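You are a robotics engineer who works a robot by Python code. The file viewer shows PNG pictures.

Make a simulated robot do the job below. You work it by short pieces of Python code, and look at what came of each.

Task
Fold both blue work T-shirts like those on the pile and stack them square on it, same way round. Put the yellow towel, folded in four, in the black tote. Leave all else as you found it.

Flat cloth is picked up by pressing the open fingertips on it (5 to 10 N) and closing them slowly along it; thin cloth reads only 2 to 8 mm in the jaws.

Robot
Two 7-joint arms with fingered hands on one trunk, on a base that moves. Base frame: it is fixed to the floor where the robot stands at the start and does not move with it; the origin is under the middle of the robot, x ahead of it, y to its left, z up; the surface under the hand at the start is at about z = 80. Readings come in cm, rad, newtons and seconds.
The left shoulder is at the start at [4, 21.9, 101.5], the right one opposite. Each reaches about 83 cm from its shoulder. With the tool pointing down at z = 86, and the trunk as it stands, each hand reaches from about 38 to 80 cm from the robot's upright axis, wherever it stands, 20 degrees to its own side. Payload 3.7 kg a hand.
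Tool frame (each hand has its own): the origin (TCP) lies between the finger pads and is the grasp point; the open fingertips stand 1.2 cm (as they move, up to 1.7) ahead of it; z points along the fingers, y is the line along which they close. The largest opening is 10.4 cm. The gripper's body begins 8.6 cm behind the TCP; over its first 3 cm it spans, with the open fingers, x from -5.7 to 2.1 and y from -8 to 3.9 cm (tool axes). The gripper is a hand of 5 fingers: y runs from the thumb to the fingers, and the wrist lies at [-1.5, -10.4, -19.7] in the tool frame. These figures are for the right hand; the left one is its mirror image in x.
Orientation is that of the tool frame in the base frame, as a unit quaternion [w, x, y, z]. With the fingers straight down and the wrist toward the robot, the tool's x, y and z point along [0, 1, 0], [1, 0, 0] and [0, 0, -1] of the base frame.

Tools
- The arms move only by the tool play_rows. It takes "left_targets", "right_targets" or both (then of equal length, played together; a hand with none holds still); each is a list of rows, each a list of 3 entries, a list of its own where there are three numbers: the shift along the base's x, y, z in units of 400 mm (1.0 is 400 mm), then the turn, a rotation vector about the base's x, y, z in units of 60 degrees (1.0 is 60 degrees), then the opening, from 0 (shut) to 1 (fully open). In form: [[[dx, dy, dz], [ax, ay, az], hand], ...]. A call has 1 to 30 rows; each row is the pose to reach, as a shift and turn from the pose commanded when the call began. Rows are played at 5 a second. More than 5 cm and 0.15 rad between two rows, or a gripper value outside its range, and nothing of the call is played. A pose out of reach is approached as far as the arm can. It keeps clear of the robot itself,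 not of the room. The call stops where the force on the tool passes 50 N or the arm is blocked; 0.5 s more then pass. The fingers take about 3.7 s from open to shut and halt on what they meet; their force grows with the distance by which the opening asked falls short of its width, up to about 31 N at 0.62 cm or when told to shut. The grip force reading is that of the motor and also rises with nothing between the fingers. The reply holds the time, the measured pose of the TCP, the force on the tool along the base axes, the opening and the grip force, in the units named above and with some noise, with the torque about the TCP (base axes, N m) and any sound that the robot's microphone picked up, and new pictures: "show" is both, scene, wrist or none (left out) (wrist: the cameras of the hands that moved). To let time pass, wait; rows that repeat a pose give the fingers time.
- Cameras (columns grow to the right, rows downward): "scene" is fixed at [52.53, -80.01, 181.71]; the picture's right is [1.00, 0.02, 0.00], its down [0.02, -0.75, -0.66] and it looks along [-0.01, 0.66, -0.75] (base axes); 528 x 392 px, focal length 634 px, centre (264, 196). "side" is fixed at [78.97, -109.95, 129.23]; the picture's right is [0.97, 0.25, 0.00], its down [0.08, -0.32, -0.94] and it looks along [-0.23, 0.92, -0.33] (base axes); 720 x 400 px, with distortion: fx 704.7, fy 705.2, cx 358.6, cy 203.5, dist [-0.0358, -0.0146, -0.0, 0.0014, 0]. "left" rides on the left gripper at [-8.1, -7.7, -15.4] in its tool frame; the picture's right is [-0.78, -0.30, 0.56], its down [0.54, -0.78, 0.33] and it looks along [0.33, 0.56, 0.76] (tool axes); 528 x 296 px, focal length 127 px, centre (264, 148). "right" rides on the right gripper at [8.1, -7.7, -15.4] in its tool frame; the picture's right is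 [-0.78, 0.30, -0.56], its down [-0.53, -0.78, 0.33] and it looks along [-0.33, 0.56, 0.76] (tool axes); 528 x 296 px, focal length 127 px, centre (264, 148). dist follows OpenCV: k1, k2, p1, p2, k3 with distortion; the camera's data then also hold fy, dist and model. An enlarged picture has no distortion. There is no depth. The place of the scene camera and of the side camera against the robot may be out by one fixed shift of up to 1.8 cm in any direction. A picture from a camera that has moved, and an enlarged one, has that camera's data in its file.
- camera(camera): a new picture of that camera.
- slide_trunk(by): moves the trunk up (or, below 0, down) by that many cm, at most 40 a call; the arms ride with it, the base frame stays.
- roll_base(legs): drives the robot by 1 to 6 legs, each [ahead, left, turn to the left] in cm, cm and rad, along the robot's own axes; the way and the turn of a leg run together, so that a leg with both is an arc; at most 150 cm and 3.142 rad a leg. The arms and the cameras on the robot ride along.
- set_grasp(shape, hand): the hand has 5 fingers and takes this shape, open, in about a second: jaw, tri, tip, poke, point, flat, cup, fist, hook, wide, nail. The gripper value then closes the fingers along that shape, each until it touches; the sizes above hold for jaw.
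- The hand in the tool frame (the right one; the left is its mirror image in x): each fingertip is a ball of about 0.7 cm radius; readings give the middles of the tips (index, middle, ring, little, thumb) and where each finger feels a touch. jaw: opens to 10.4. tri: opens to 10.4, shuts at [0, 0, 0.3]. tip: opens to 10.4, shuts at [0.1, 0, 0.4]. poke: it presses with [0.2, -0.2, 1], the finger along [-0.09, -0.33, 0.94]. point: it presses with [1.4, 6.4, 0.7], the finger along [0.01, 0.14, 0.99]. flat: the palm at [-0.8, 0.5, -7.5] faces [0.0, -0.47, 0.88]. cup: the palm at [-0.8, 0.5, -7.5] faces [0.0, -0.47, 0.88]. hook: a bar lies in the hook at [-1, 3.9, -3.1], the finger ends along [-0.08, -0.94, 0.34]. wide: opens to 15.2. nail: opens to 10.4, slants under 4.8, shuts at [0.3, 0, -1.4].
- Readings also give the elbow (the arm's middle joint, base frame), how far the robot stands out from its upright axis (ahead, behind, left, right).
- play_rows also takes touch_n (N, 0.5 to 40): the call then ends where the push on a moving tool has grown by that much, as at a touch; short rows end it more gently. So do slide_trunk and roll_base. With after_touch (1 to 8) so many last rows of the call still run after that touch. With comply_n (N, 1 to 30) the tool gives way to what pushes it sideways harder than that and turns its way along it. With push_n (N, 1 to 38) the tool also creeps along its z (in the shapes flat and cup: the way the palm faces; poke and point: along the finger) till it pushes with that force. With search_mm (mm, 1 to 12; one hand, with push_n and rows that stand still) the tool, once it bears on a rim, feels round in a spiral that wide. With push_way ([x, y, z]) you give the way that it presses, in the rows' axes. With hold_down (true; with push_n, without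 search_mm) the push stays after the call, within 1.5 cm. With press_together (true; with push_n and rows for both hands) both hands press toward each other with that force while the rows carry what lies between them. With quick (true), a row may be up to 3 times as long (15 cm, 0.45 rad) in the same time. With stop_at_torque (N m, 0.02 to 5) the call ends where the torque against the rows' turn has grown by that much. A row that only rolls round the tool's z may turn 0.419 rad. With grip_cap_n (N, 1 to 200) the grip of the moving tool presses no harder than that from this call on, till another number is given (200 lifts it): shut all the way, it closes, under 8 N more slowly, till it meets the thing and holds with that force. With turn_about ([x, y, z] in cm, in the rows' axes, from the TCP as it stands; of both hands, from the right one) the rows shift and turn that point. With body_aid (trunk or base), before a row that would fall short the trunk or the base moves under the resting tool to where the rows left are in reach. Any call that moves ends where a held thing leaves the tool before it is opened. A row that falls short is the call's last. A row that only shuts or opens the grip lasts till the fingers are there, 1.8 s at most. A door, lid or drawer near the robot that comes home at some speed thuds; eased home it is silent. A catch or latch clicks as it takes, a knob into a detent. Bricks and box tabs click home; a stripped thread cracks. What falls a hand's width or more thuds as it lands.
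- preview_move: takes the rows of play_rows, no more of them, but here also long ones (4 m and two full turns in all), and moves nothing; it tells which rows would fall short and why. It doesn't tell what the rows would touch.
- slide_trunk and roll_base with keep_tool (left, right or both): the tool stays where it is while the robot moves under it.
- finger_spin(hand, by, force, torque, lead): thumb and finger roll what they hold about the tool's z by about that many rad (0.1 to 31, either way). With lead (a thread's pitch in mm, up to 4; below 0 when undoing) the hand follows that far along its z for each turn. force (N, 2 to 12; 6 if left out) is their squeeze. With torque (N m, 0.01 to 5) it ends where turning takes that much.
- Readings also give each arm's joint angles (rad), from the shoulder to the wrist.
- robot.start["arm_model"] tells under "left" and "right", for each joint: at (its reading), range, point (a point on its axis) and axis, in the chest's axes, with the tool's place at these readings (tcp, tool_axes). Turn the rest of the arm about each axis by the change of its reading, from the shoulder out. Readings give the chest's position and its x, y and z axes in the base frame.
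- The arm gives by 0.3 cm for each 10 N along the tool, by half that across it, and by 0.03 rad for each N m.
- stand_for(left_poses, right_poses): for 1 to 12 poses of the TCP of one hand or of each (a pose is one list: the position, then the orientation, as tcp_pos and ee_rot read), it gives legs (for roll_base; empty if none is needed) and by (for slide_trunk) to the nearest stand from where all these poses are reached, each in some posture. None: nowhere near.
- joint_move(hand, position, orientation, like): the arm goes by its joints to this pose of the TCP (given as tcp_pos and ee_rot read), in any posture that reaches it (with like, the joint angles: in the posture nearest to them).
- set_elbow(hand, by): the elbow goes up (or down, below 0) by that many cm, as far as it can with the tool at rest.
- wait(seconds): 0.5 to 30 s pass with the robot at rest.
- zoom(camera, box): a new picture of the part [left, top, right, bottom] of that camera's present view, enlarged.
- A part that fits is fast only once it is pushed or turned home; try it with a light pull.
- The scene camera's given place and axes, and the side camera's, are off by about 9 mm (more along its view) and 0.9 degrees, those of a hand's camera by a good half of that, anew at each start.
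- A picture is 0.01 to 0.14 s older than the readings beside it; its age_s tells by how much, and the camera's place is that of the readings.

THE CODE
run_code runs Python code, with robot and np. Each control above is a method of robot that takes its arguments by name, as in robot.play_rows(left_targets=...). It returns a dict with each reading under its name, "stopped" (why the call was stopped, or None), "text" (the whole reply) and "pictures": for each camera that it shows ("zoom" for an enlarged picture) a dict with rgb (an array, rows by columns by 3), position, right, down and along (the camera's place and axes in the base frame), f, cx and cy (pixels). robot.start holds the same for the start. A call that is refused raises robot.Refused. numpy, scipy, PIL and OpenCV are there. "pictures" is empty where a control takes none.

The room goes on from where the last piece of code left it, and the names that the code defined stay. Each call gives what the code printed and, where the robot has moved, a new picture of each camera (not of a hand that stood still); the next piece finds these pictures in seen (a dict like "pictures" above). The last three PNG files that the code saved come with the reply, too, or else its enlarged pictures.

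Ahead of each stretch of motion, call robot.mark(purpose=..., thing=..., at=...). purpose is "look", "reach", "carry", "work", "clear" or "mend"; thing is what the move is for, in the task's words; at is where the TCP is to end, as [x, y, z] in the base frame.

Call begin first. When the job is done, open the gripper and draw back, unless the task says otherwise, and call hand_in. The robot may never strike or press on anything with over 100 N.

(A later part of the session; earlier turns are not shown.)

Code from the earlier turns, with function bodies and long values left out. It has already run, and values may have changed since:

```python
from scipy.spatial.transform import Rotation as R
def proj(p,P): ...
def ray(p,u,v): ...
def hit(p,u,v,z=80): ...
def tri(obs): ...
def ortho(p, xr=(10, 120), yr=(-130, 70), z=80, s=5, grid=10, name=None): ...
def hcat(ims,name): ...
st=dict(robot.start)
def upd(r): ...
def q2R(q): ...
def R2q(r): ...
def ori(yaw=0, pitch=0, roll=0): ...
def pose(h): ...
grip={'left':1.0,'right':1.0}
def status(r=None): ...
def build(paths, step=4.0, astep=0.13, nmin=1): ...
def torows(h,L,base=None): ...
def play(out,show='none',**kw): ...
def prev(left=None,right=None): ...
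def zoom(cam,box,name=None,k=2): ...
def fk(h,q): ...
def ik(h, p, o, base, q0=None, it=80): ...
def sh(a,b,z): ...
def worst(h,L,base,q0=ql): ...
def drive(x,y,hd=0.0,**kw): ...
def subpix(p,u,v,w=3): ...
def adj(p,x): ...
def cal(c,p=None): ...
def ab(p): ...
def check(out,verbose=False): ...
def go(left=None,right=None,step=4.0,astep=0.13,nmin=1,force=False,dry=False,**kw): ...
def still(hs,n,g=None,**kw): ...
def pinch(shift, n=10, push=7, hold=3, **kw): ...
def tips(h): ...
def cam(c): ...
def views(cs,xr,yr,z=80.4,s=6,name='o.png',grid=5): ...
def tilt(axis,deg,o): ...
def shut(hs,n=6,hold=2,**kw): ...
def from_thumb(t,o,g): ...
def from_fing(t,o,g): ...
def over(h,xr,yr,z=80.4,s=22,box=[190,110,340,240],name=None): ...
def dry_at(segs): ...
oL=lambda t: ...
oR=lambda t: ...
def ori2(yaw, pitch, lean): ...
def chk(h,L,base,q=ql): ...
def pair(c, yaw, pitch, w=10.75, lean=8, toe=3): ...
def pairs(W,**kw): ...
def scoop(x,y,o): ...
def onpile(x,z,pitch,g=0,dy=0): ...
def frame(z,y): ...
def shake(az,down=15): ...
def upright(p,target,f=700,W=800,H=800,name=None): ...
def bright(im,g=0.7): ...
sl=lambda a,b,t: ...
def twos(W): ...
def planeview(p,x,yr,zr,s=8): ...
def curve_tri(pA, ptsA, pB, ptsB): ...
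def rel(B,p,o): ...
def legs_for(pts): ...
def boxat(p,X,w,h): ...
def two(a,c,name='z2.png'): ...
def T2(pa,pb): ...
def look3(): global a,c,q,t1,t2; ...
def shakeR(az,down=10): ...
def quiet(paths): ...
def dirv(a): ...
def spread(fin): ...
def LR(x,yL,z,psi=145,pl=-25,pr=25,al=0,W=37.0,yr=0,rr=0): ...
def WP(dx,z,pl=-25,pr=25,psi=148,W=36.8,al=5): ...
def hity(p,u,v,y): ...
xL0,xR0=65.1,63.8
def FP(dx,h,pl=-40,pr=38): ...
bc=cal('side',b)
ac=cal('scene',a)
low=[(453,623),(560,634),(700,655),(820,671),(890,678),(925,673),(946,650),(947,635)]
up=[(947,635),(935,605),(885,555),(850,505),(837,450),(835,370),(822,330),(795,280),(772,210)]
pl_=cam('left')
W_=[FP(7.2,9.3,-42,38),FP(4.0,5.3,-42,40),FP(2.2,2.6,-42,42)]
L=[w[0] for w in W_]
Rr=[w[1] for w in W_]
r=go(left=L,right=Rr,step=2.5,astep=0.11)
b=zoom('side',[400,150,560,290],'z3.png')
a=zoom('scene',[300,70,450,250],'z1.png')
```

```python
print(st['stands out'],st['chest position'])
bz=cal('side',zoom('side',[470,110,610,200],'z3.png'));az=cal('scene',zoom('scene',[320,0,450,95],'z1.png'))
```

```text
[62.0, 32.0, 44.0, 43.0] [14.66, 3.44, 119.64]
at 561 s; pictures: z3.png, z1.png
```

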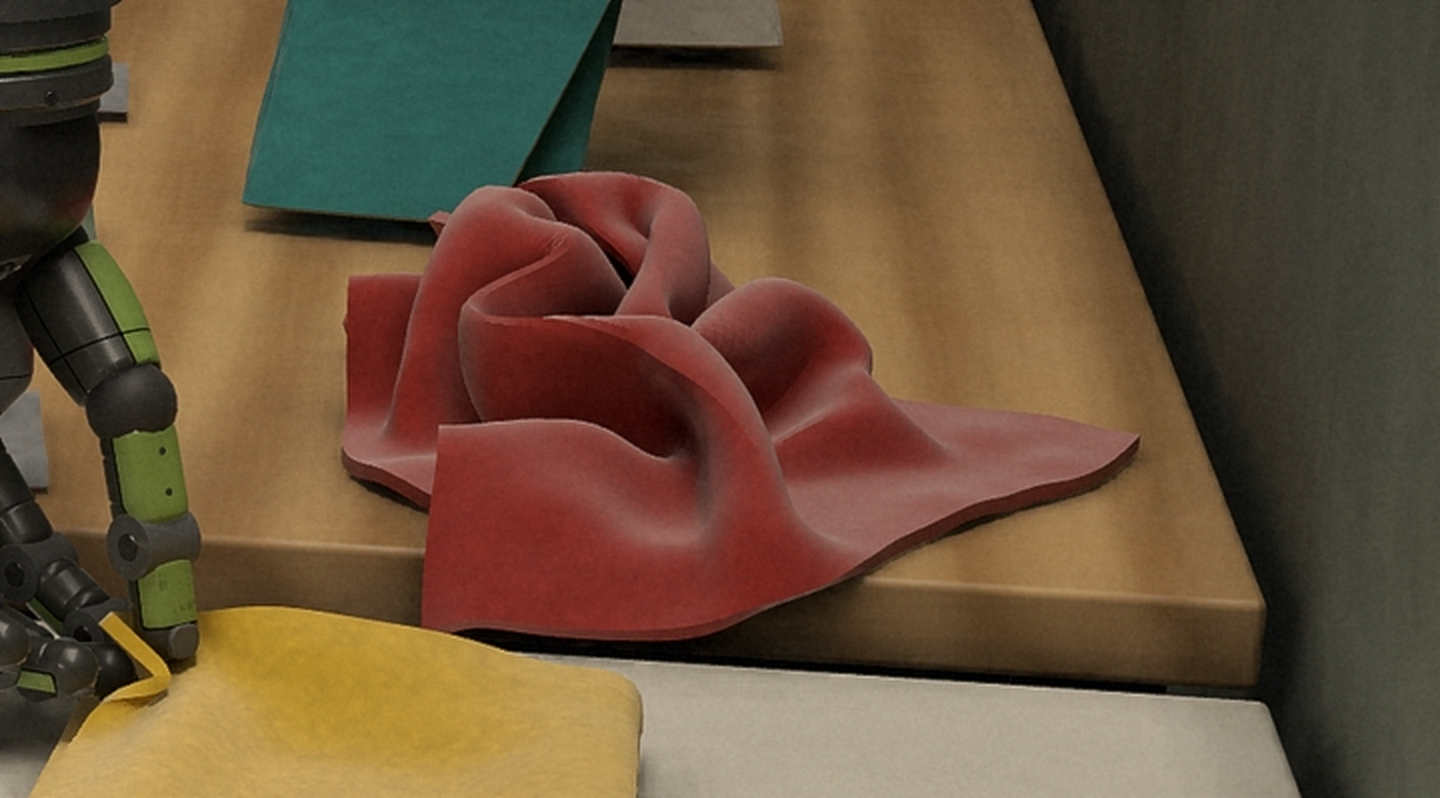

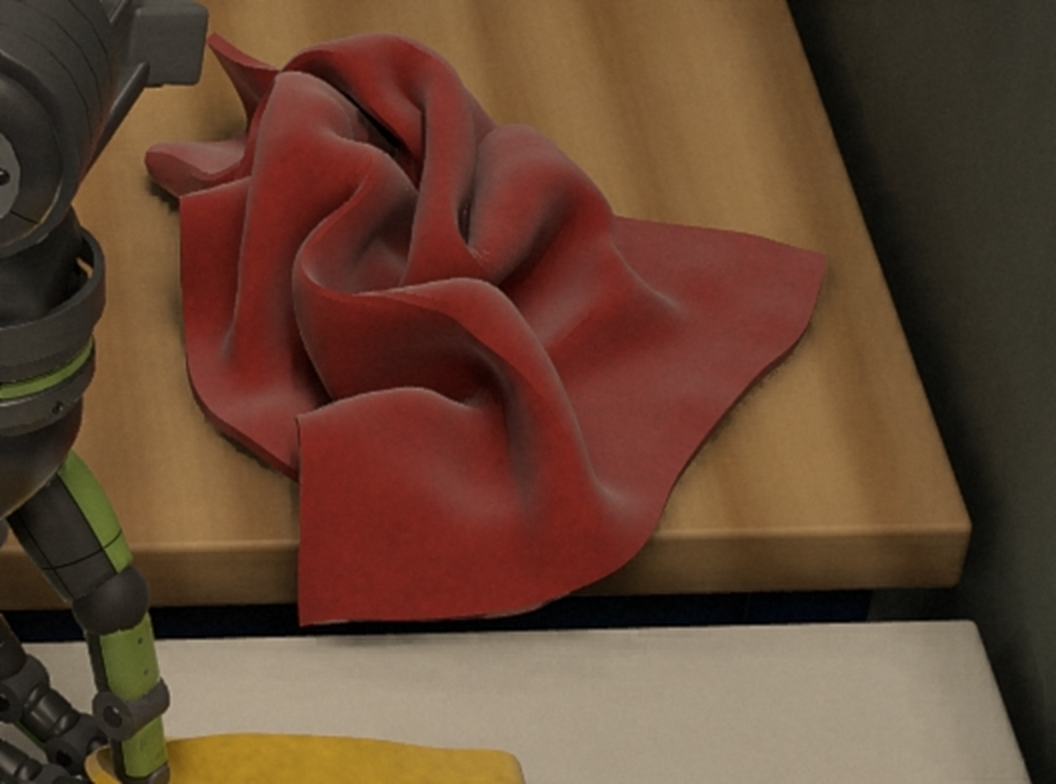

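```python
for nm,s_,a_ in (('bench corner',(1263,603),(968,526)),('red low corner',(423,628),(301,624)),('red near ridge',(440,427),(298,416)),('red 2nd',(545,316),(357,294)),('red peak',(490,188),(290,73)),('red left',(349,277),(181,198))):
    X,e=tri([(bz,s_[0]/2,s_[1]/2),(az,a_[0]/2,a_[1]/2)]);print(nm,np.round(X,1),np.round(e,2))
oP=ori(-91,10)
print(quiet({'left':[([62,42,86],ori(149,-42)),([64,40,94],ori(70,-10)),([68,39,92],ori(-20,5)),([71.5,38.5,82],oP),([71.5,36.5,82],ori(-91,22)),([71.3,30,93],ori(-91,15)),([71,20,99],ori(-91,0))]})[1])
for B in ((14.19,3.31,0.246),(16,-5,0.0),(18,-10,-0.1),(18,-15,-0.2)):
    print(B);dry_at([(B,[([64,40,94],ori(70,-10)),([68,39,92],ori(-20,5)),([71,20,99],ori(-91,0)),([70.6,10,92],ori(-91,-15)),([70.5,2,84],ori(-91,-28)),([70.5,-3,85],ori(-91,-28))],None)])
```

```text
bench corner [94.2 52.2 81.9] [0. 0.]
red low corner [73.1 49.2 80.4] [0. 0.]
red near ridge [73.  54.4 84.5] [0.05 0.05]
red 2nd [75.2 57.8 86.7] [0.22 0.22]
red peak [73.5 68.2 87.9] [0.16 0.16]
red left [69.8 63.9 86.1] [0.08 0.08]
left hand would fall short: row 16, 17, 18, 19, 20, 21, 22, 23, 24, 25, 26 (row 16: joint 3, 7 at its end (1 is at the shoulder); short by 0.9 cm and 2.583 rad; another posture of the arm reaches the last pose; with body_aid the robot looks for a place from which the rows are in reach)
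left fingertips at the last pose, as now bent (base frame): [[70.4, 19.1, 98.7], [72.1, 19.1, 98.7], [73.8, 19.3, 99.0], [75.3, 19.2, 100.2], [71.1, 20.5, 98.9]]
(14.19, 3.31, 0.246)
left hand would fall short: row 3, 4, 5, 6 (row 3: joint 3, 7 at its end (1 is at the shoulder); short by 7.9 cm and 1.955 rad; no clear posture reaches the last pose from here; it does with the base 7.1 cm ahead and -7.1 to the left and the trunk moved by -15.0; with body_aid the robot looks for a place from which the rows are in reach)
(16, -5, 0.0)
left hand would fall short: row 3, 4, 5, 6 (row 3: joint 3, 7 at its end (1 is at the shoulder); short by 8.2 cm and 2.042 rad; another posture of the arm reaches the last pose; with body_aid the robot looks for a place from which the rows are in reach)
(18, -10, -0.1)
left hand would fall short: row 3, 4, 5, 6 (row 3: joint 3, 7 at its end (1 is at the shoulder); short by 8.2 cm and 2.025 rad; another posture of the arm reaches the last pose; with body_aid the robot looks for a place from which the rows are in reach)
(18, -15, -0.2)
left hand would fall short: row 3, 4, 5, 6 (row 3: joint 3, 7 at its end (1 is at the shoulder); short by 7.6 cm and 1.885 rad; another posture of the arm reaches the last pose; with body_aid the robot looks for a place from which the rows are in reach)
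at 561 s; pictures: scene, side
```

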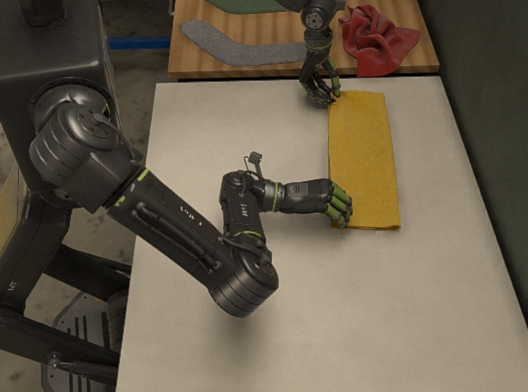

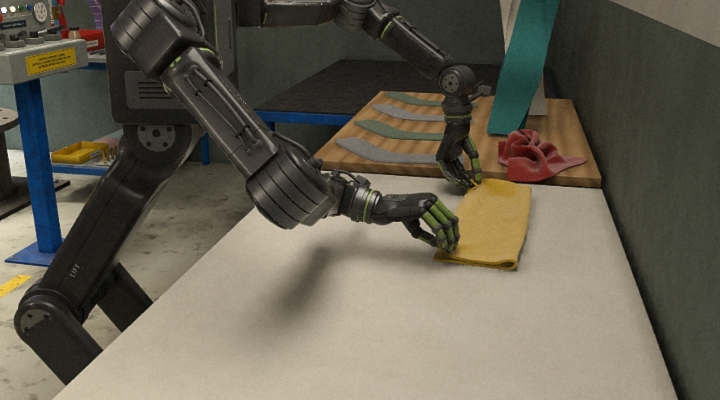

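```python
pl0,ol0=pose('left');pr0,or0=pose('right')
tL=tips('left')[0:2].mean(0);tR=tips('right')[4]
print(tL,tR)
fl=pl0+ol0.apply([0,0.75+5.2*0.06,0.4]);th=pr0+or0.apply([0,-(0.75+5.2*0.08),0.3])
dL=dirv(160);dR=dirv(180)
g=0.24
L=[(from_fing(fl+[0,0,0.1],ol0,g),ol0,g),(from_fing(fl+dL*1.0+[0,0,0.1],ol0,g),ol0,g),(from_fing(fl+dL*4.5+[0,0,0.3],ol0,g),ol0,g),([61,41,89],ori(125,-30),0.3),([64,39,95],ori(40,-5),0.45)]
Rr=[(from_thumb(th+[0,0,0.0],or0,g),or0,g),(from_thumb(th+dR*1.0,or0,g),or0,g),(from_thumb(th+dR*5+[0,0,0.2],or0,g),or0,g),([58,-4,90],ori(-3,32),0.3),([57,-20,101],ori(-5,15),0.3)]
grip['left']=0.06;grip['right']=0.08
print(quiet({'left':L,'right':Rr}))
robot.mark(purpose='clear',thing='yellow towel, first fold',at=[64,39,95])
r=go(left=L,right=Rr,step=3.0,astep=0.14,nmin=3,grip_cap_n=11);status(r)
b=zoom('side',[400,150,560,290],'z3.png');a=zoom('scene',[300,70,450,250],'z1.png')
```

```text
[66.50602475 39.68461844 81.73320124] [65.69133228  2.22396067 81.93095767]
(False, 'right hand would fall short: row 7, 8, 9, 10, 11, 12 (row 7: joint 4 at its end (1 is at the shoulder); short by 0.7 cm and 0.017 rad; the last pose is in reach with the trunk moved by -20.0 cm; with body_aid the robot looks for a place from which the rows are in reach)\nleft fingertips at the last pose, as now bent (base frame): [[65.0, 39.1, 94.6], [63.9, 40.4, 94.6], [62.6, 41.5, 94.9], [61.8, 42.8, 96.1], [63.5, 38.7, 94.9]]\nright fingertips at the last pose, as now bent (base frame): [[58.1, -19.5, 100.9], [57.8, -21.2, 100.9], [57.4, -22.9, 101.0], [57.1, -24.4, 102.3], [56.6, -20.0, 100.8]]')
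right hand would fall short: row 16, 17, 18, 19, 20, 21, 22, 23, 24 (row 16: joint 4 at its end (1 is at the shoulder); short by 0.4 cm and 0.0 rad; the last pose is in reach with the trunk moved by -20.0 cm; with body_aid the robot looks for a place from which the rows are in reach)
Traceback (most recent call last):
  File "code197", line 12, in <module>
    r=go(left=L,right=Rr,step=3.0,astep=0.14,nmin=3,grip_cap_n=11);status(r)
  File "code14", line 13, in go
    if not check(out) and not force: raise RuntimeError('would fall short; not moved')
                                     ^^^^^^^^^^^^^^^^^^^^^^^^^^^^^^^^^^^^^^^^^^^^^^^^^
RuntimeError: would fall short; not moved
at 561 s; pictures: scene, side
```

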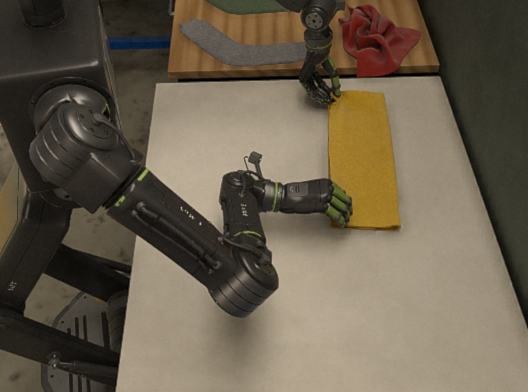

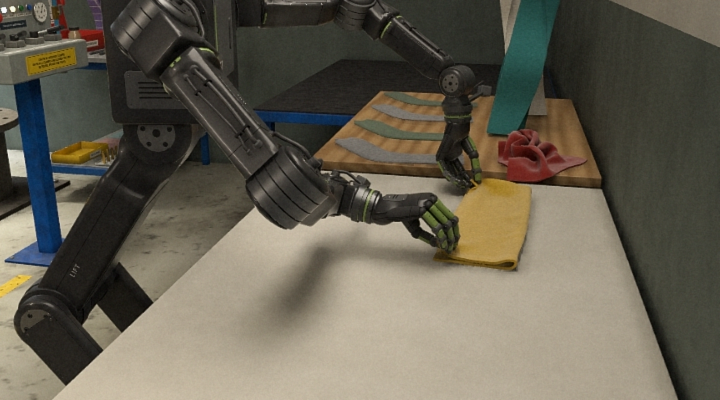

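```python
Rr=Rr[:3]+[([60,-4,89],ori(-3,28),0.3),([62,-20,100],ori(-5,12),0.3)]
print(quiet({'left':L,'right':Rr})[0])
r=go(left=L,right=Rr,step=3.0,astep=0.14,nmin=3,grip_cap_n=11);status(r)
b=zoom('side',[400,150,560,290],'z3.png');a=zoom('scene',[300,70,450,250],'z1.png')
```

```text
True
left [64. 39. 95.] yaw/roll/pitch [40. -0. -5.] F [0.4, 0.6, -0.3] gap 4.65 gf 0.1 elb [33.1, 49.0, 126.99]
right [ 62.  -20.1  99.9] yaw/roll/pitch [-5.  0. 12.] F [0.7, -0.4, 0.4] gap 3.18 gf 0.1 elb [34.61, -46.8, 118.72]
base [14.19, 3.31, 0.246] trunk [-43.4, 3.8] t 566.5
at 567 s; pictures: scene, right, left, side, z3.png, z1.png
```

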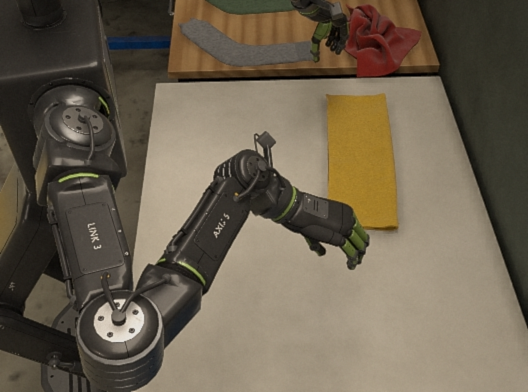

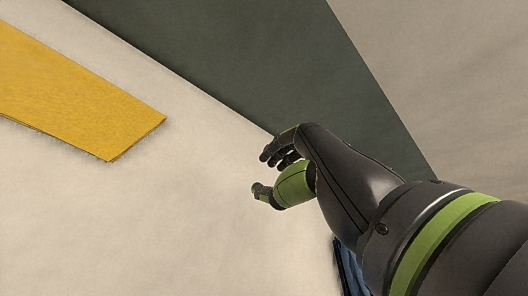

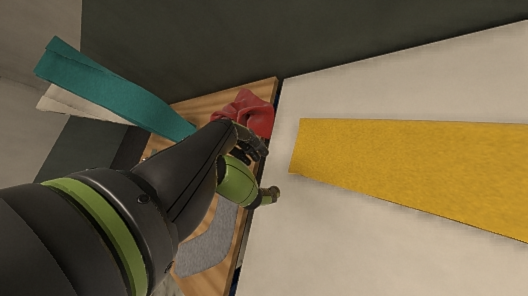

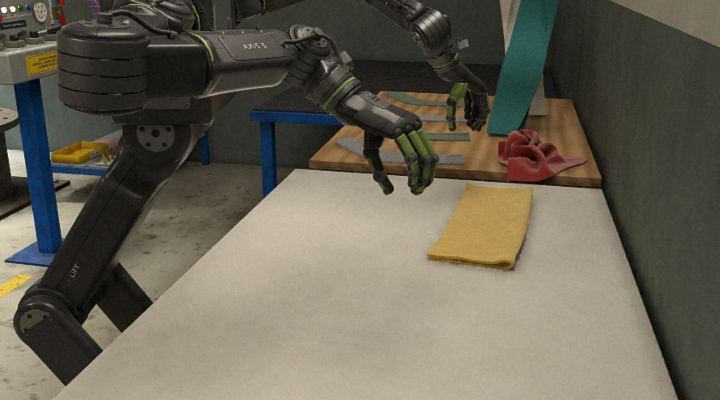

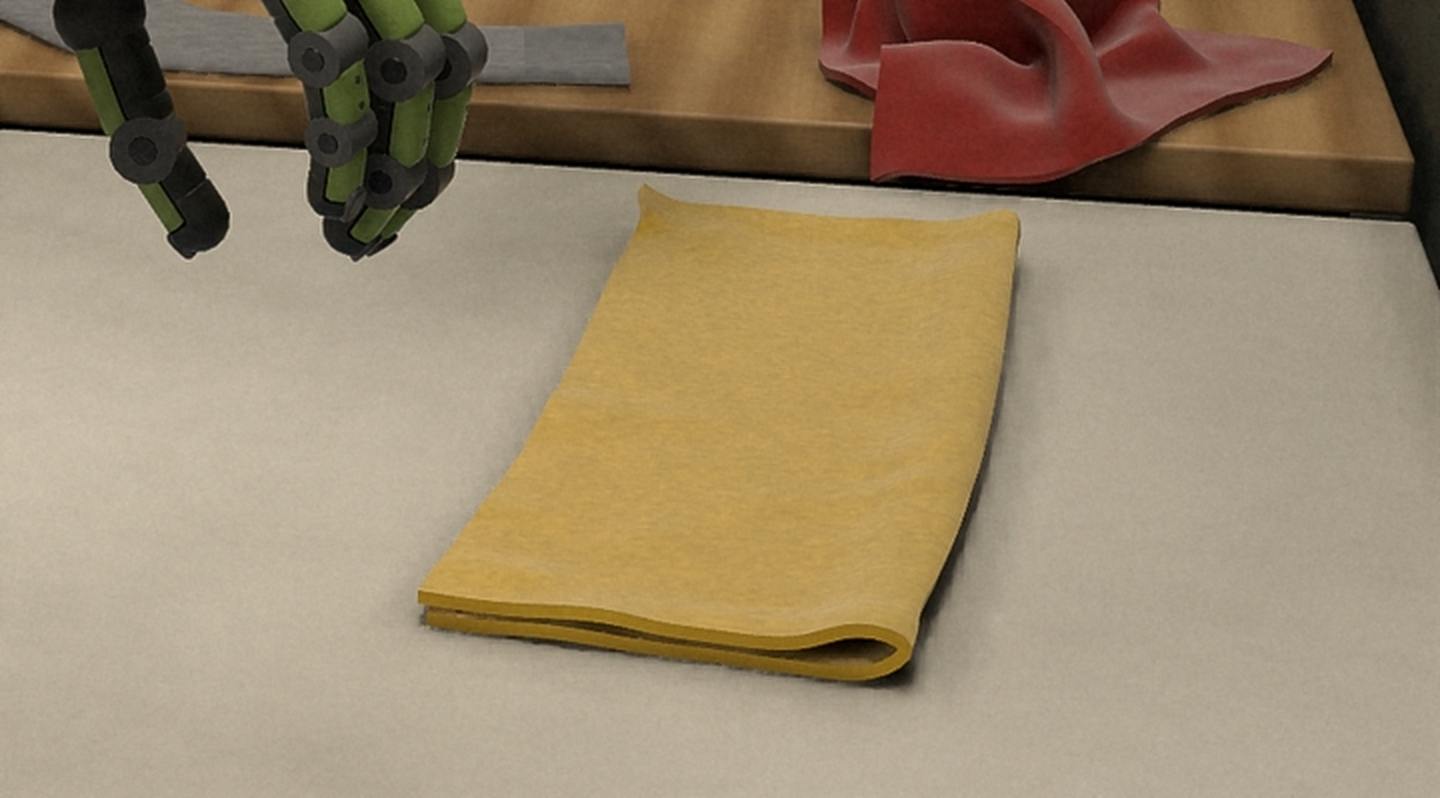

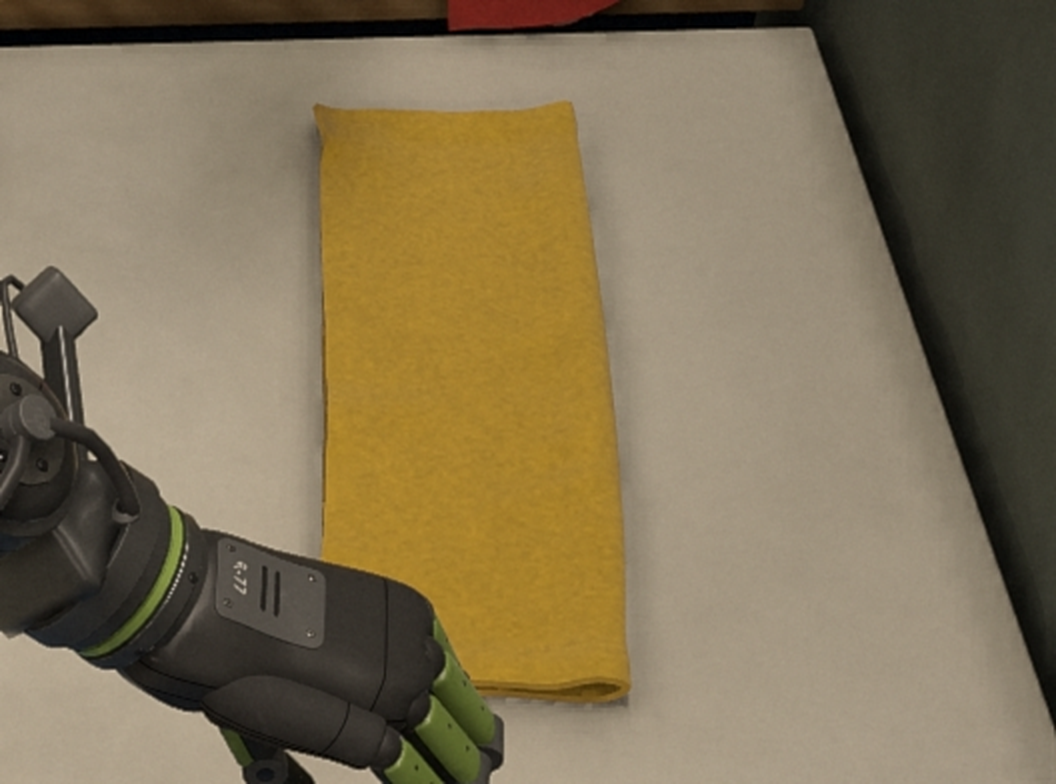

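```python
bc=cal('side',b);ac=cal('scene',a);pl_=cam('left');pr_=cam('right')
print('L near',hit(ac,322/2,112/2,81.3),'L far',hit(ac,575/2,106/2,81.7),'L mid',hit(ac,440/2,112/2,81.3),hit(pl_,295,145,81.3))
print('R near',hit(bc,422/2,610/2,80.7),hit(pr_,110,162,80.7),'R far',hit(ac,630/2,688/2,81.2),hit(pr_,167,118,81.2))
oP=ori(-92,10)
for B in ((14.19,3.31,0.246),(17,3,0.0),(18,0,-0.1),(18,-3,-0.25),(19,-8,-0.25)):
    print(B);dry_at([(B,[([68,39,92],ori(-30,5)),([71.7,38.5,82],oP),([71.7,36.5,82],ori(-92,22)),([71.3,30,93],ori(-92,15)),([71,20,99],ori(-92,0)),([70.6,10,92],ori(-92,-15)),([70.3,2,84],ori(-92,-28)),([70.2,-3,85],ori(-92,-28))],None)])
```

```text
L near [65.14753467 40.63517756 81.3       ] L far [79.31107691 40.69931816 81.7       ] L mid [71.78127936 40.64683929 81.3       ] [72.13444571 41.26038052 81.3       ]
R near [6.28241811e+01 7.53678378e-02 8.07000000e+01] [62.88850405  0.43551038 80.7       ] R far [77.2536285  -0.57063035 81.2       ] [77.19855705 -0.68121523 81.2       ]
(14.19, 3.31, 0.246)
left hand would fall short: row 2, 3, 4, 5, 7, 8 (row 2: the arm is stretched; short by 4.6 cm and 0.454 rad; no clear posture reaches the last pose from here; it does with the base 7.1 cm ahead and -7.1 to the left; with body_aid the robot looks for a place from which the rows are in reach)
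(17, 3, 0.0)
left hand would fall short: row 2, 3, 4 (row 2: the arm is stretched; short by 0.9 cm and 0.087 rad; another posture of the arm reaches the last pose; with body_aid the robot looks for a place from which the rows are in reach)
(18, 0, -0.1)
left hand would fall short: row 3 (row 3: the arm is stretched; short by 1.8 cm and 0.227 rad; another posture of the arm reaches the last pose; with body_aid the robot looks for a place from which the rows are in reach)
(18, -3, -0.25)
left hand would fall short: row 3 (row 3: joint 5 at its end (1 is at the shoulder); short by 1.8 cm and 0.227 rad; another posture of the arm reaches the last pose; with body_aid the robot looks for a place from which the rows are in reach)
(19, -8, -0.25)
left hand would fall short: row 2, 3, 4 (row 2: joint 5 at its end (1 is at the shoulder); short by 1.7 cm and 0.175 rad; another posture of the arm reaches the last pose; with body_aid the robot looks for a place from which the rows are in reach)
at 567 s; pictures: scene, side
```

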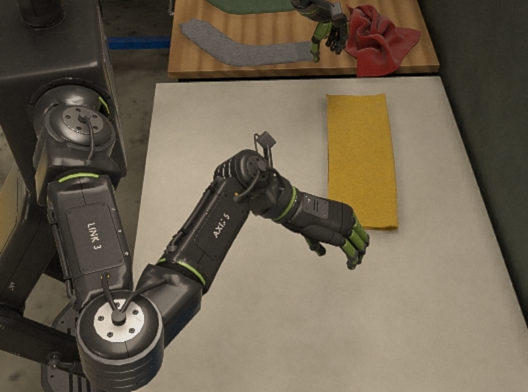

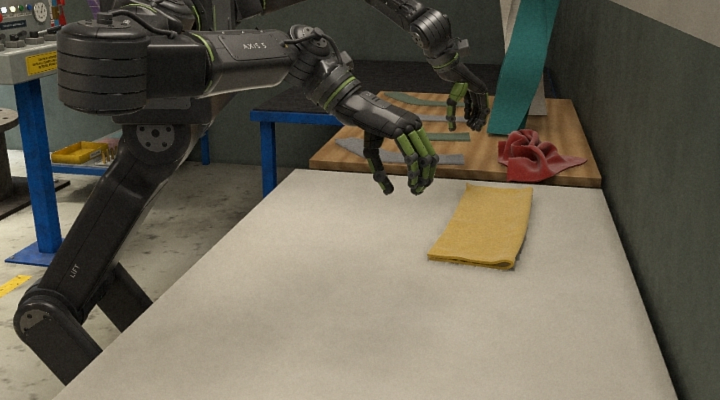

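```python
def qat(segs,hand='left'):
    bx,by,bh=st['robot x, y, heading'];LL=[]
    for b_,L_ in segs:
        Q=R.from_euler('z',bh-b_[2]);dz=b_[3] if len(b_)>3 else 0
        LL+=[(Q.apply(np.array(w[0],float)-[b_[0],b_[1],dz])+[bx,by,0],Q*w[1],None) for w in L_]
    ok,t=quiet({hand:LL})
    return ok,('' if ok else ' | '.join(l[:150] for l in t.split('\n') if 'fingertips at' not in l))
fold2=[([64,39,95],ori(40,-5)),([68,39,92],ori(-30,5)),([71.7,38.5,82],oP),([71.7,36.5,82],ori(-92,22)),([71.3,30,93],ori(-92,15)),([71,20,99],ori(-92,0)),([70.6,10,92],ori(-92,-15)),([70.3,2,84],ori(-92,-28)),([70.2,-3,85],ori(-92,-28))]
for B in ((18,6,-0.1),(18,6,-0.2),(19,5,-0.15),(19,4,-0.25),(20,3,-0.1),(18,4,-0.1,-6),(18,3,-0.2,-6),(18,3,0,-8)):
    print(B,qat([(B,fold2)]))
```

```text
(18, 6, -0.1) (True, '')
(18, 6, -0.2) (True, '')
(19, 5, -0.15) (True, '')
(19, 4, -0.25) (True, '')
(20, 3, -0.1) (True, '')
(18, 4, -0.1, -6) (True, '')
(18, 3, -0.2, -6) (True, '')
(18, 3, 0, -8) (True, '')
at 567 s; pictures: scene, side
```

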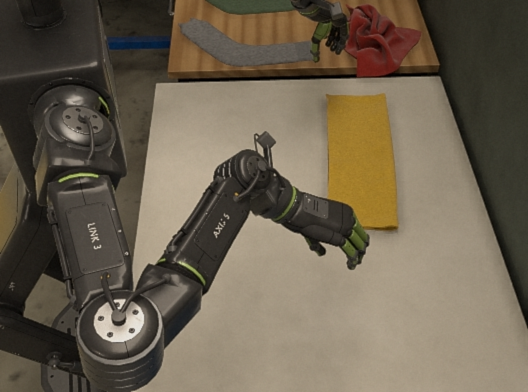

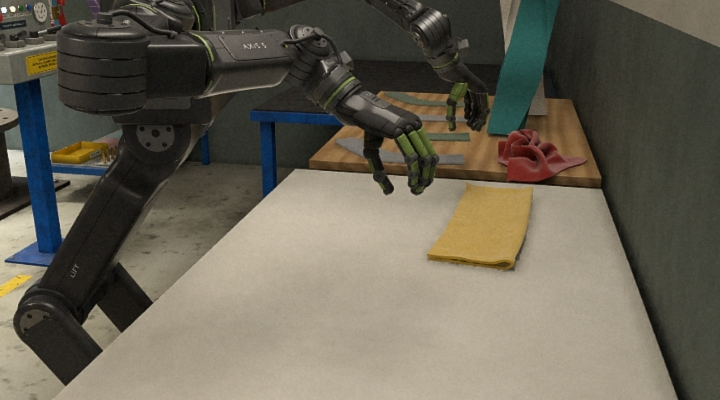

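```python
oP=ori(-92,10.5);gP=0.6
pre=from_thumb([71.6,42.3,84.0],oP,gP)
robot.mark(purpose='reach',thing='yellow towel, left end',at=np.round(pre,1).tolist())
r=drive(18.5,5,-0.18,keep_tool='left');status(r)
if not r['stopped']:
    r=go(left=[([69,38.7,90.5],ori(-45,6),0.55),(pre,oP,gP)],step=3,astep=0.14);status(r)
    b=zoom('side',[400,150,560,290],'z3.png');a=zoom('scene',[300,50,450,170],'z1.png')
    zl=zoom('left',[200,110,400,250],'z2.png');print(tips('left'))
```

```text
left [63.9 39.1 95. ] yaw/roll/pitch [40. -0. -5.] F [0.4, 0.3, -0.3] gap 4.65 gf 0.0 elb [36.71, 55.91, 121.11]
right [ 52.4 -35.8  99.9] yaw/roll/pitch [-29.   0.  12.] F [0.2, -0.2, 0.1] gap 3.18 gf 0.0 elb [16.61, -49.0, 118.8]
base [18.97, 4.92, -0.177] trunk [-43.4, 3.7] t 570.6
left [71.6 38.4 85. ] yaw/roll/pitch [-92.  -0.  11.] F [0.3, 0.2, -0.2] gap 6.09 gf 0.1 elb [46.9, 49.7, 114.69]
right [ 52.5 -35.8  99.9] yaw/roll/pitch [-29.   0.  12.] F [0.8, 0.1, 0.0] gap 3.18 gf 0.0 elb [16.61, -49.0, 118.8]
base [18.96, 4.92, -0.177] trunk [-43.4, 3.7] t 575.2
[[70.85703648 34.68617445 85.38775482]
 [72.55629547 34.64096101 85.32550844]
 [74.28737621 34.59284301 85.69067162]
 [75.70521139 34.62598995 86.91918482]
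 [71.81370738 42.25884039 84.04864644]]
at 575 s; pictures: scene, right, left, side, z3.png, z1.png, z2.png
```

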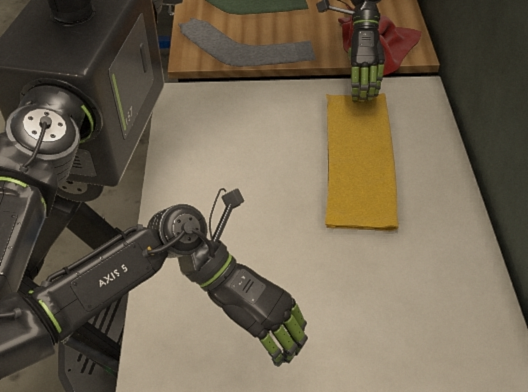

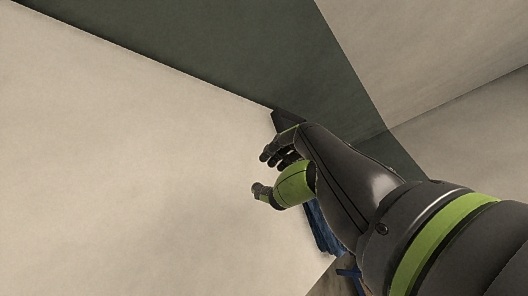

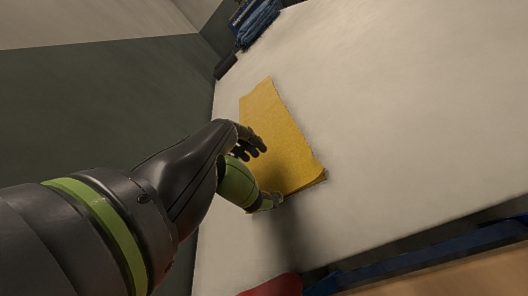

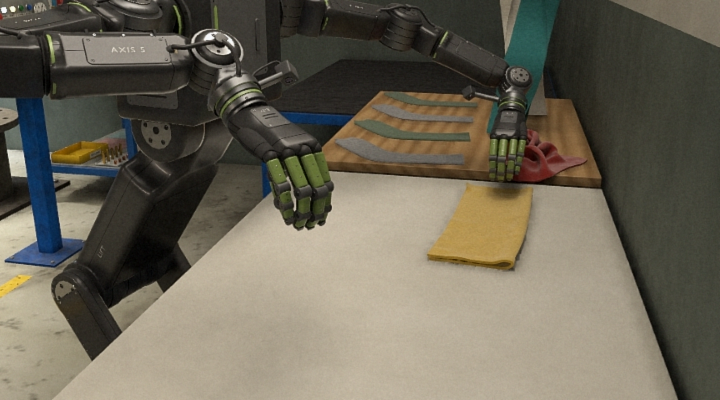

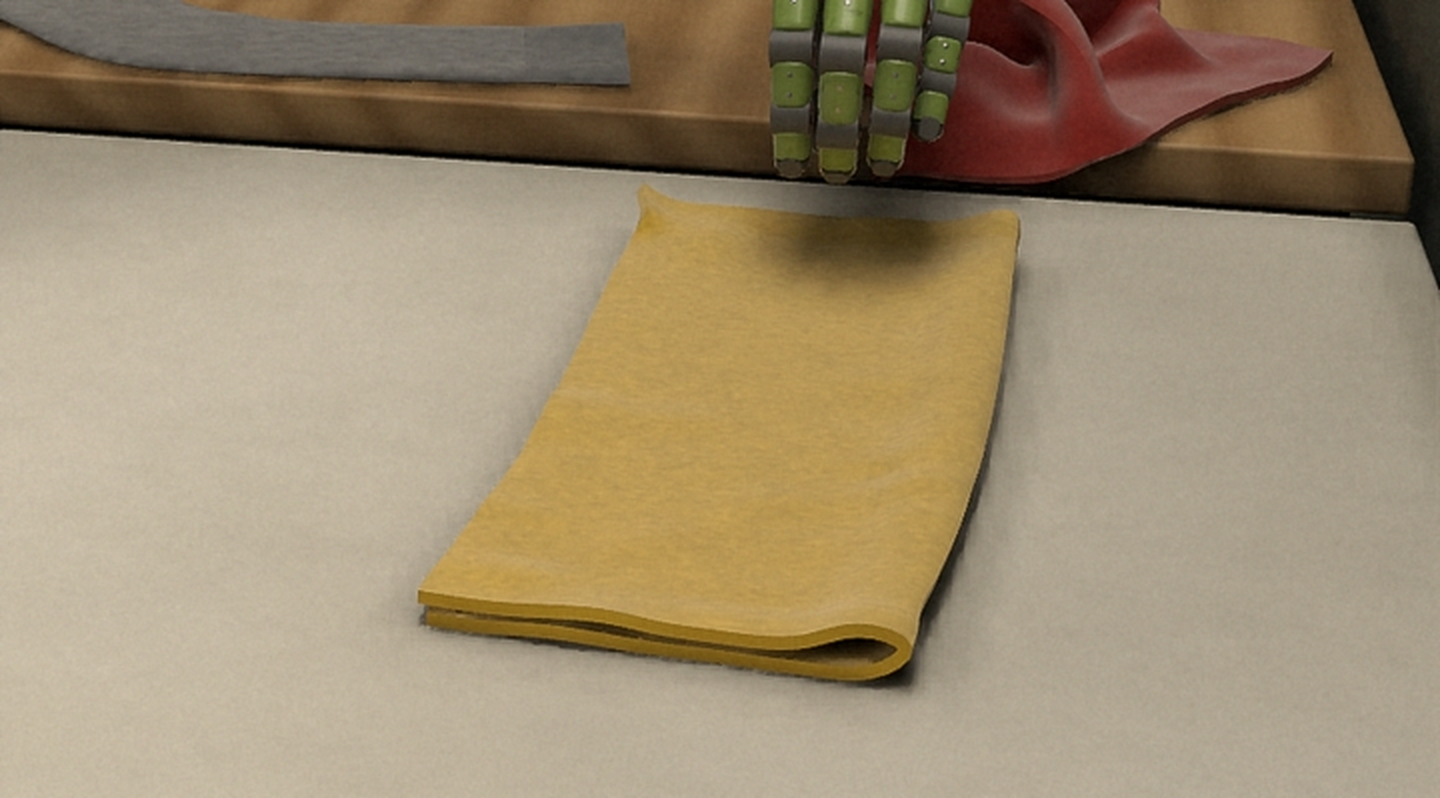

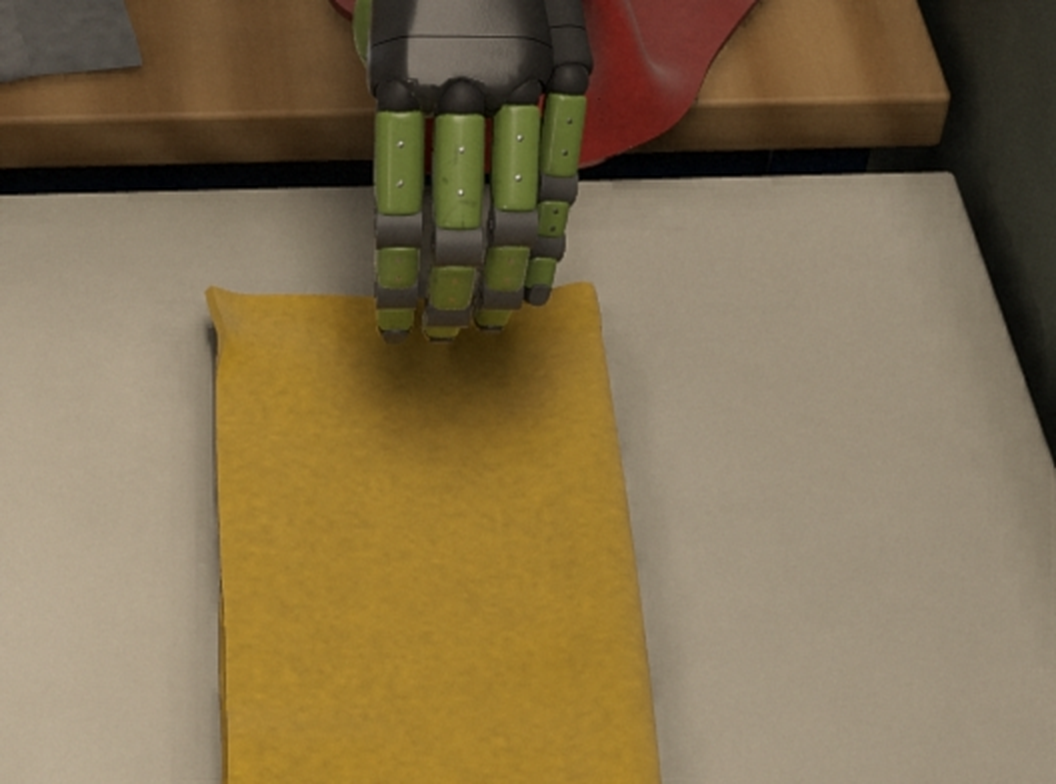

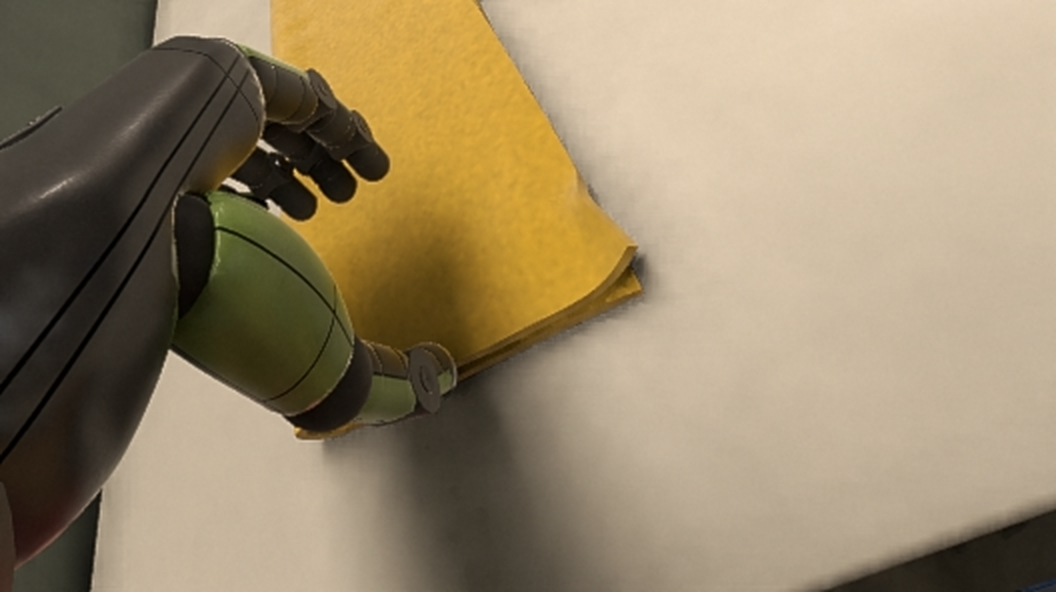

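```python
zc=cal('left',zl)
print(hit(zc,640/2,292/2,80.1),hit(zc,470/2,376/2,80.1),hit(zc,300/2,440/2,80.5))
print('thumb',proj(zc,tips('left')[4])*2)
```

```text
[65.4138752  41.04812452 80.1       ] [72.20529068 40.93984264 80.1       ] [80.41265529 40.21704324 80.5       ]
thumb [432.42889104 383.52996135]
at 575 s; pictures: none, as the robot has not moved
```

```python
r=go(left=[(from_thumb([71.5,42.15,81.05],oP,gP),oP,gP)],step=1.5)
r=still(['left'],4,push_n=6);status(r);print(tips('left'));print(st.get('left_touch'))
```

```text
left [71.4 38.3 81.8] yaw/roll/pitch [-92.   0.  10.] F [-0.5, 1.3, 7.1] gap 6.33 gf 0.0 elb [46.9, 49.1, 112.5]
right [ 52.4 -35.8  99.9] yaw/roll/pitch [-29.   0.  12.] F [0.7, -0.3, -0.1] gap 3.18 gf 0.0 elb [16.62, -48.99, 118.69]
base [18.96, 4.93, -0.177] trunk [-43.4, 3.7] t 577.6
[[70.63455391 34.59552751 82.09169491]
 [72.33470243 34.56917208 82.04478671]
 [74.06279217 34.53689497 82.42552815]
 [75.46888806 34.57570046 83.66729643]
 [71.41436448 42.29550357 80.72003017]]
[None, None, None, None, [-0.4, -4.51, 1.16]]
at 578 s; pictures: scene, left, side
```

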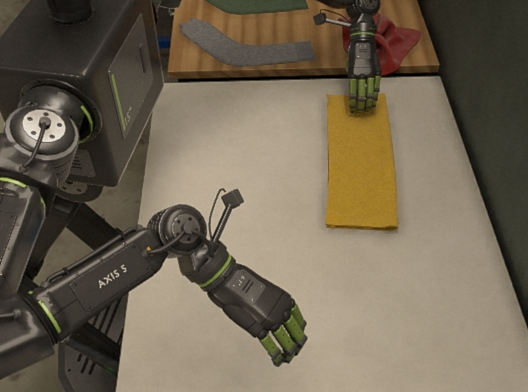

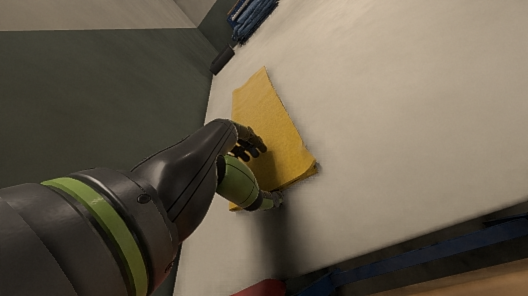

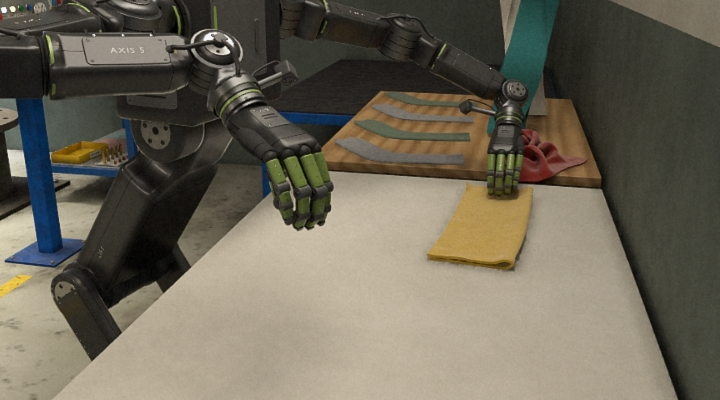

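```python
print(np.round(st['left_fingertips'],2))
p0,o0=pose('left');f0=p0+o0.apply([0,0.75+5.2*gP,0.4])
rows=[]
for k,g in enumerate([0.6,0.55,0.5,0.45,0.4,0.35,0.3,0.25,0.2,0.16]):
    d=1.5+10.4*g;pt=np.degrees(np.arcsin(1.08/max(d,3.5)))
    o=ori(-92,pt);rows.append((from_fing(f0+[0,0,-0.25],o,g),o,g))
rows+=[(rows[-1][0],rows[-1][1],0)]*4
print([np.round(w[0],1) for w in rows[:10]])
robot.mark(purpose='work',thing='yellow towel, pinch up the left end',at=np.round(rows[-1][0],1).tolist())
r=play({'left':rows},push_n=5,grip_cap_n=11);status(r);print(tips('left'))
zl=zoom('left',[200,110,400,250],'z2.png');b=zoom('side',[440,130,560,230],'z3.png')
```

```text
[[-0.62  3.76  0.35]
 [ 1.08  3.73  0.4 ]
 [ 2.81  3.78  0.03]
 [ 4.22  3.92 -1.2 ]
 [-0.06 -4.08  0.35]]
[array([71.4, 38.3, 81.7]), array([71.4, 38.1, 81.7]), array([71.4, 37.8, 81.7]), array([71.4, 37.6, 81.7]), array([71.4, 37.3, 81.7]), array([71.3, 37.1, 81.7]), array([71.3, 36.8, 81.7]), array([71.3, 36.5, 81.7]), array([71.3, 36.3, 81.7]), array([71.3, 36.1, 81.7])]
left [71.3 35.9 81.2] yaw/roll/pitch [-92.   0.  19.] F [-0.1, 1.1, 5.5] gap 1.15 gf 11.1 elb [47.6, 47.71, 110.4]
right [ 52.4 -35.8  99.9] yaw/roll/pitch [-29.   0.  12.] F [0.3, -0.7, 0.2] gap 3.18 gf 0.1 elb [16.62, -48.99, 118.69]
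base [18.96, 4.92, -0.177] trunk [-43.4, 3.7] t 580.9
[[70.59965207 34.74965906 81.20619614]
 [72.27199477 34.50280714 81.33555629]
 [74.00852545 34.96581502 81.54288423]
 [75.53701078 35.24137008 82.74317669]
 [71.16615532 36.67260126 80.92554092]]
at 581 s; pictures: scene, left, side, z2.png, z3.png
```

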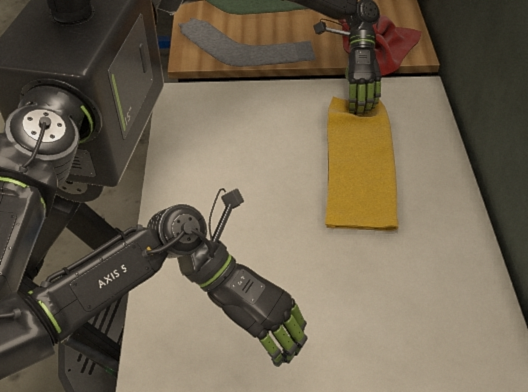

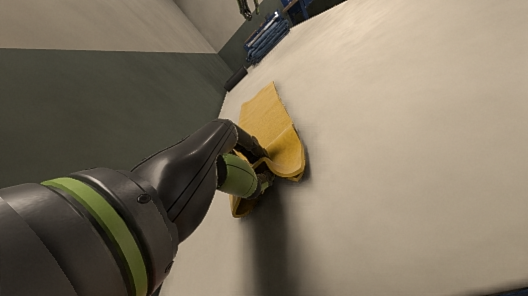

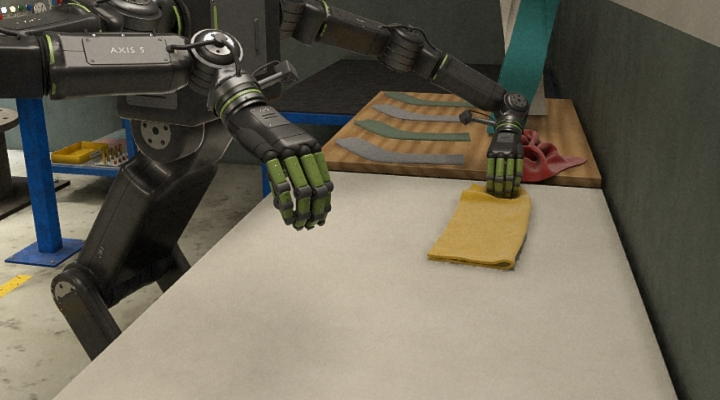

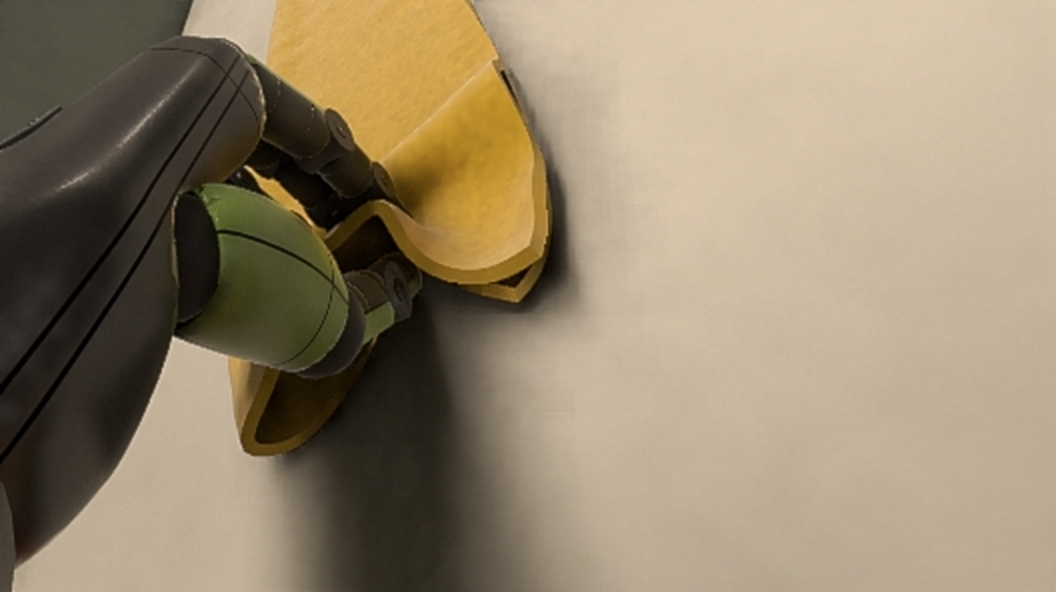

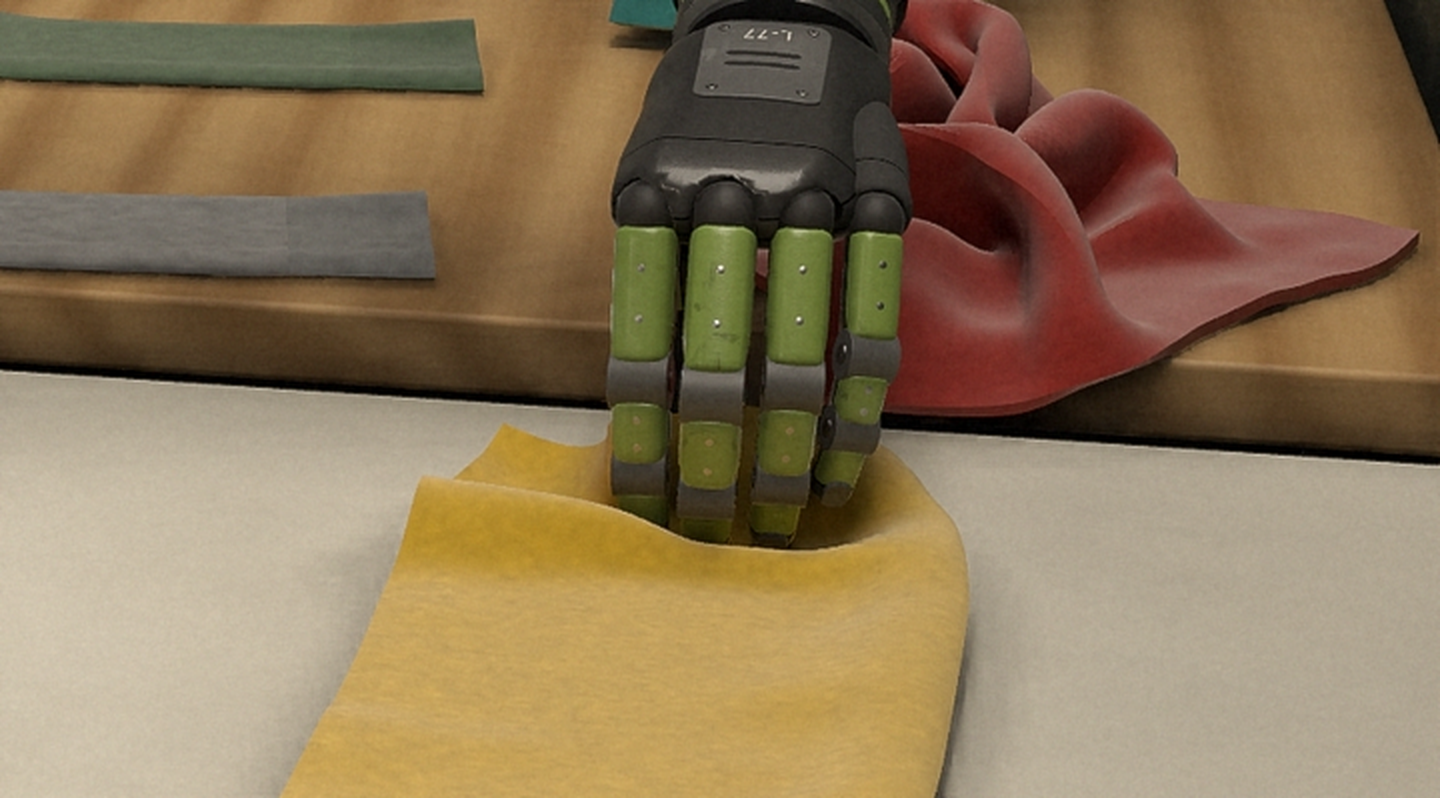

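```python
zl=zoom('left',[235,140,315,200],'z2.png');a=zoom('scene',[315,80,405,150],'z1.png');zr=zoom('right',[0,0,200,112],'z3.png')
print(st.get('left_touch'))
```

```text
[None, None, None, None, [-0.49, -1.14, 1.08]]
at 581 s; pictures: z2.png, z1.png, z3.png
```

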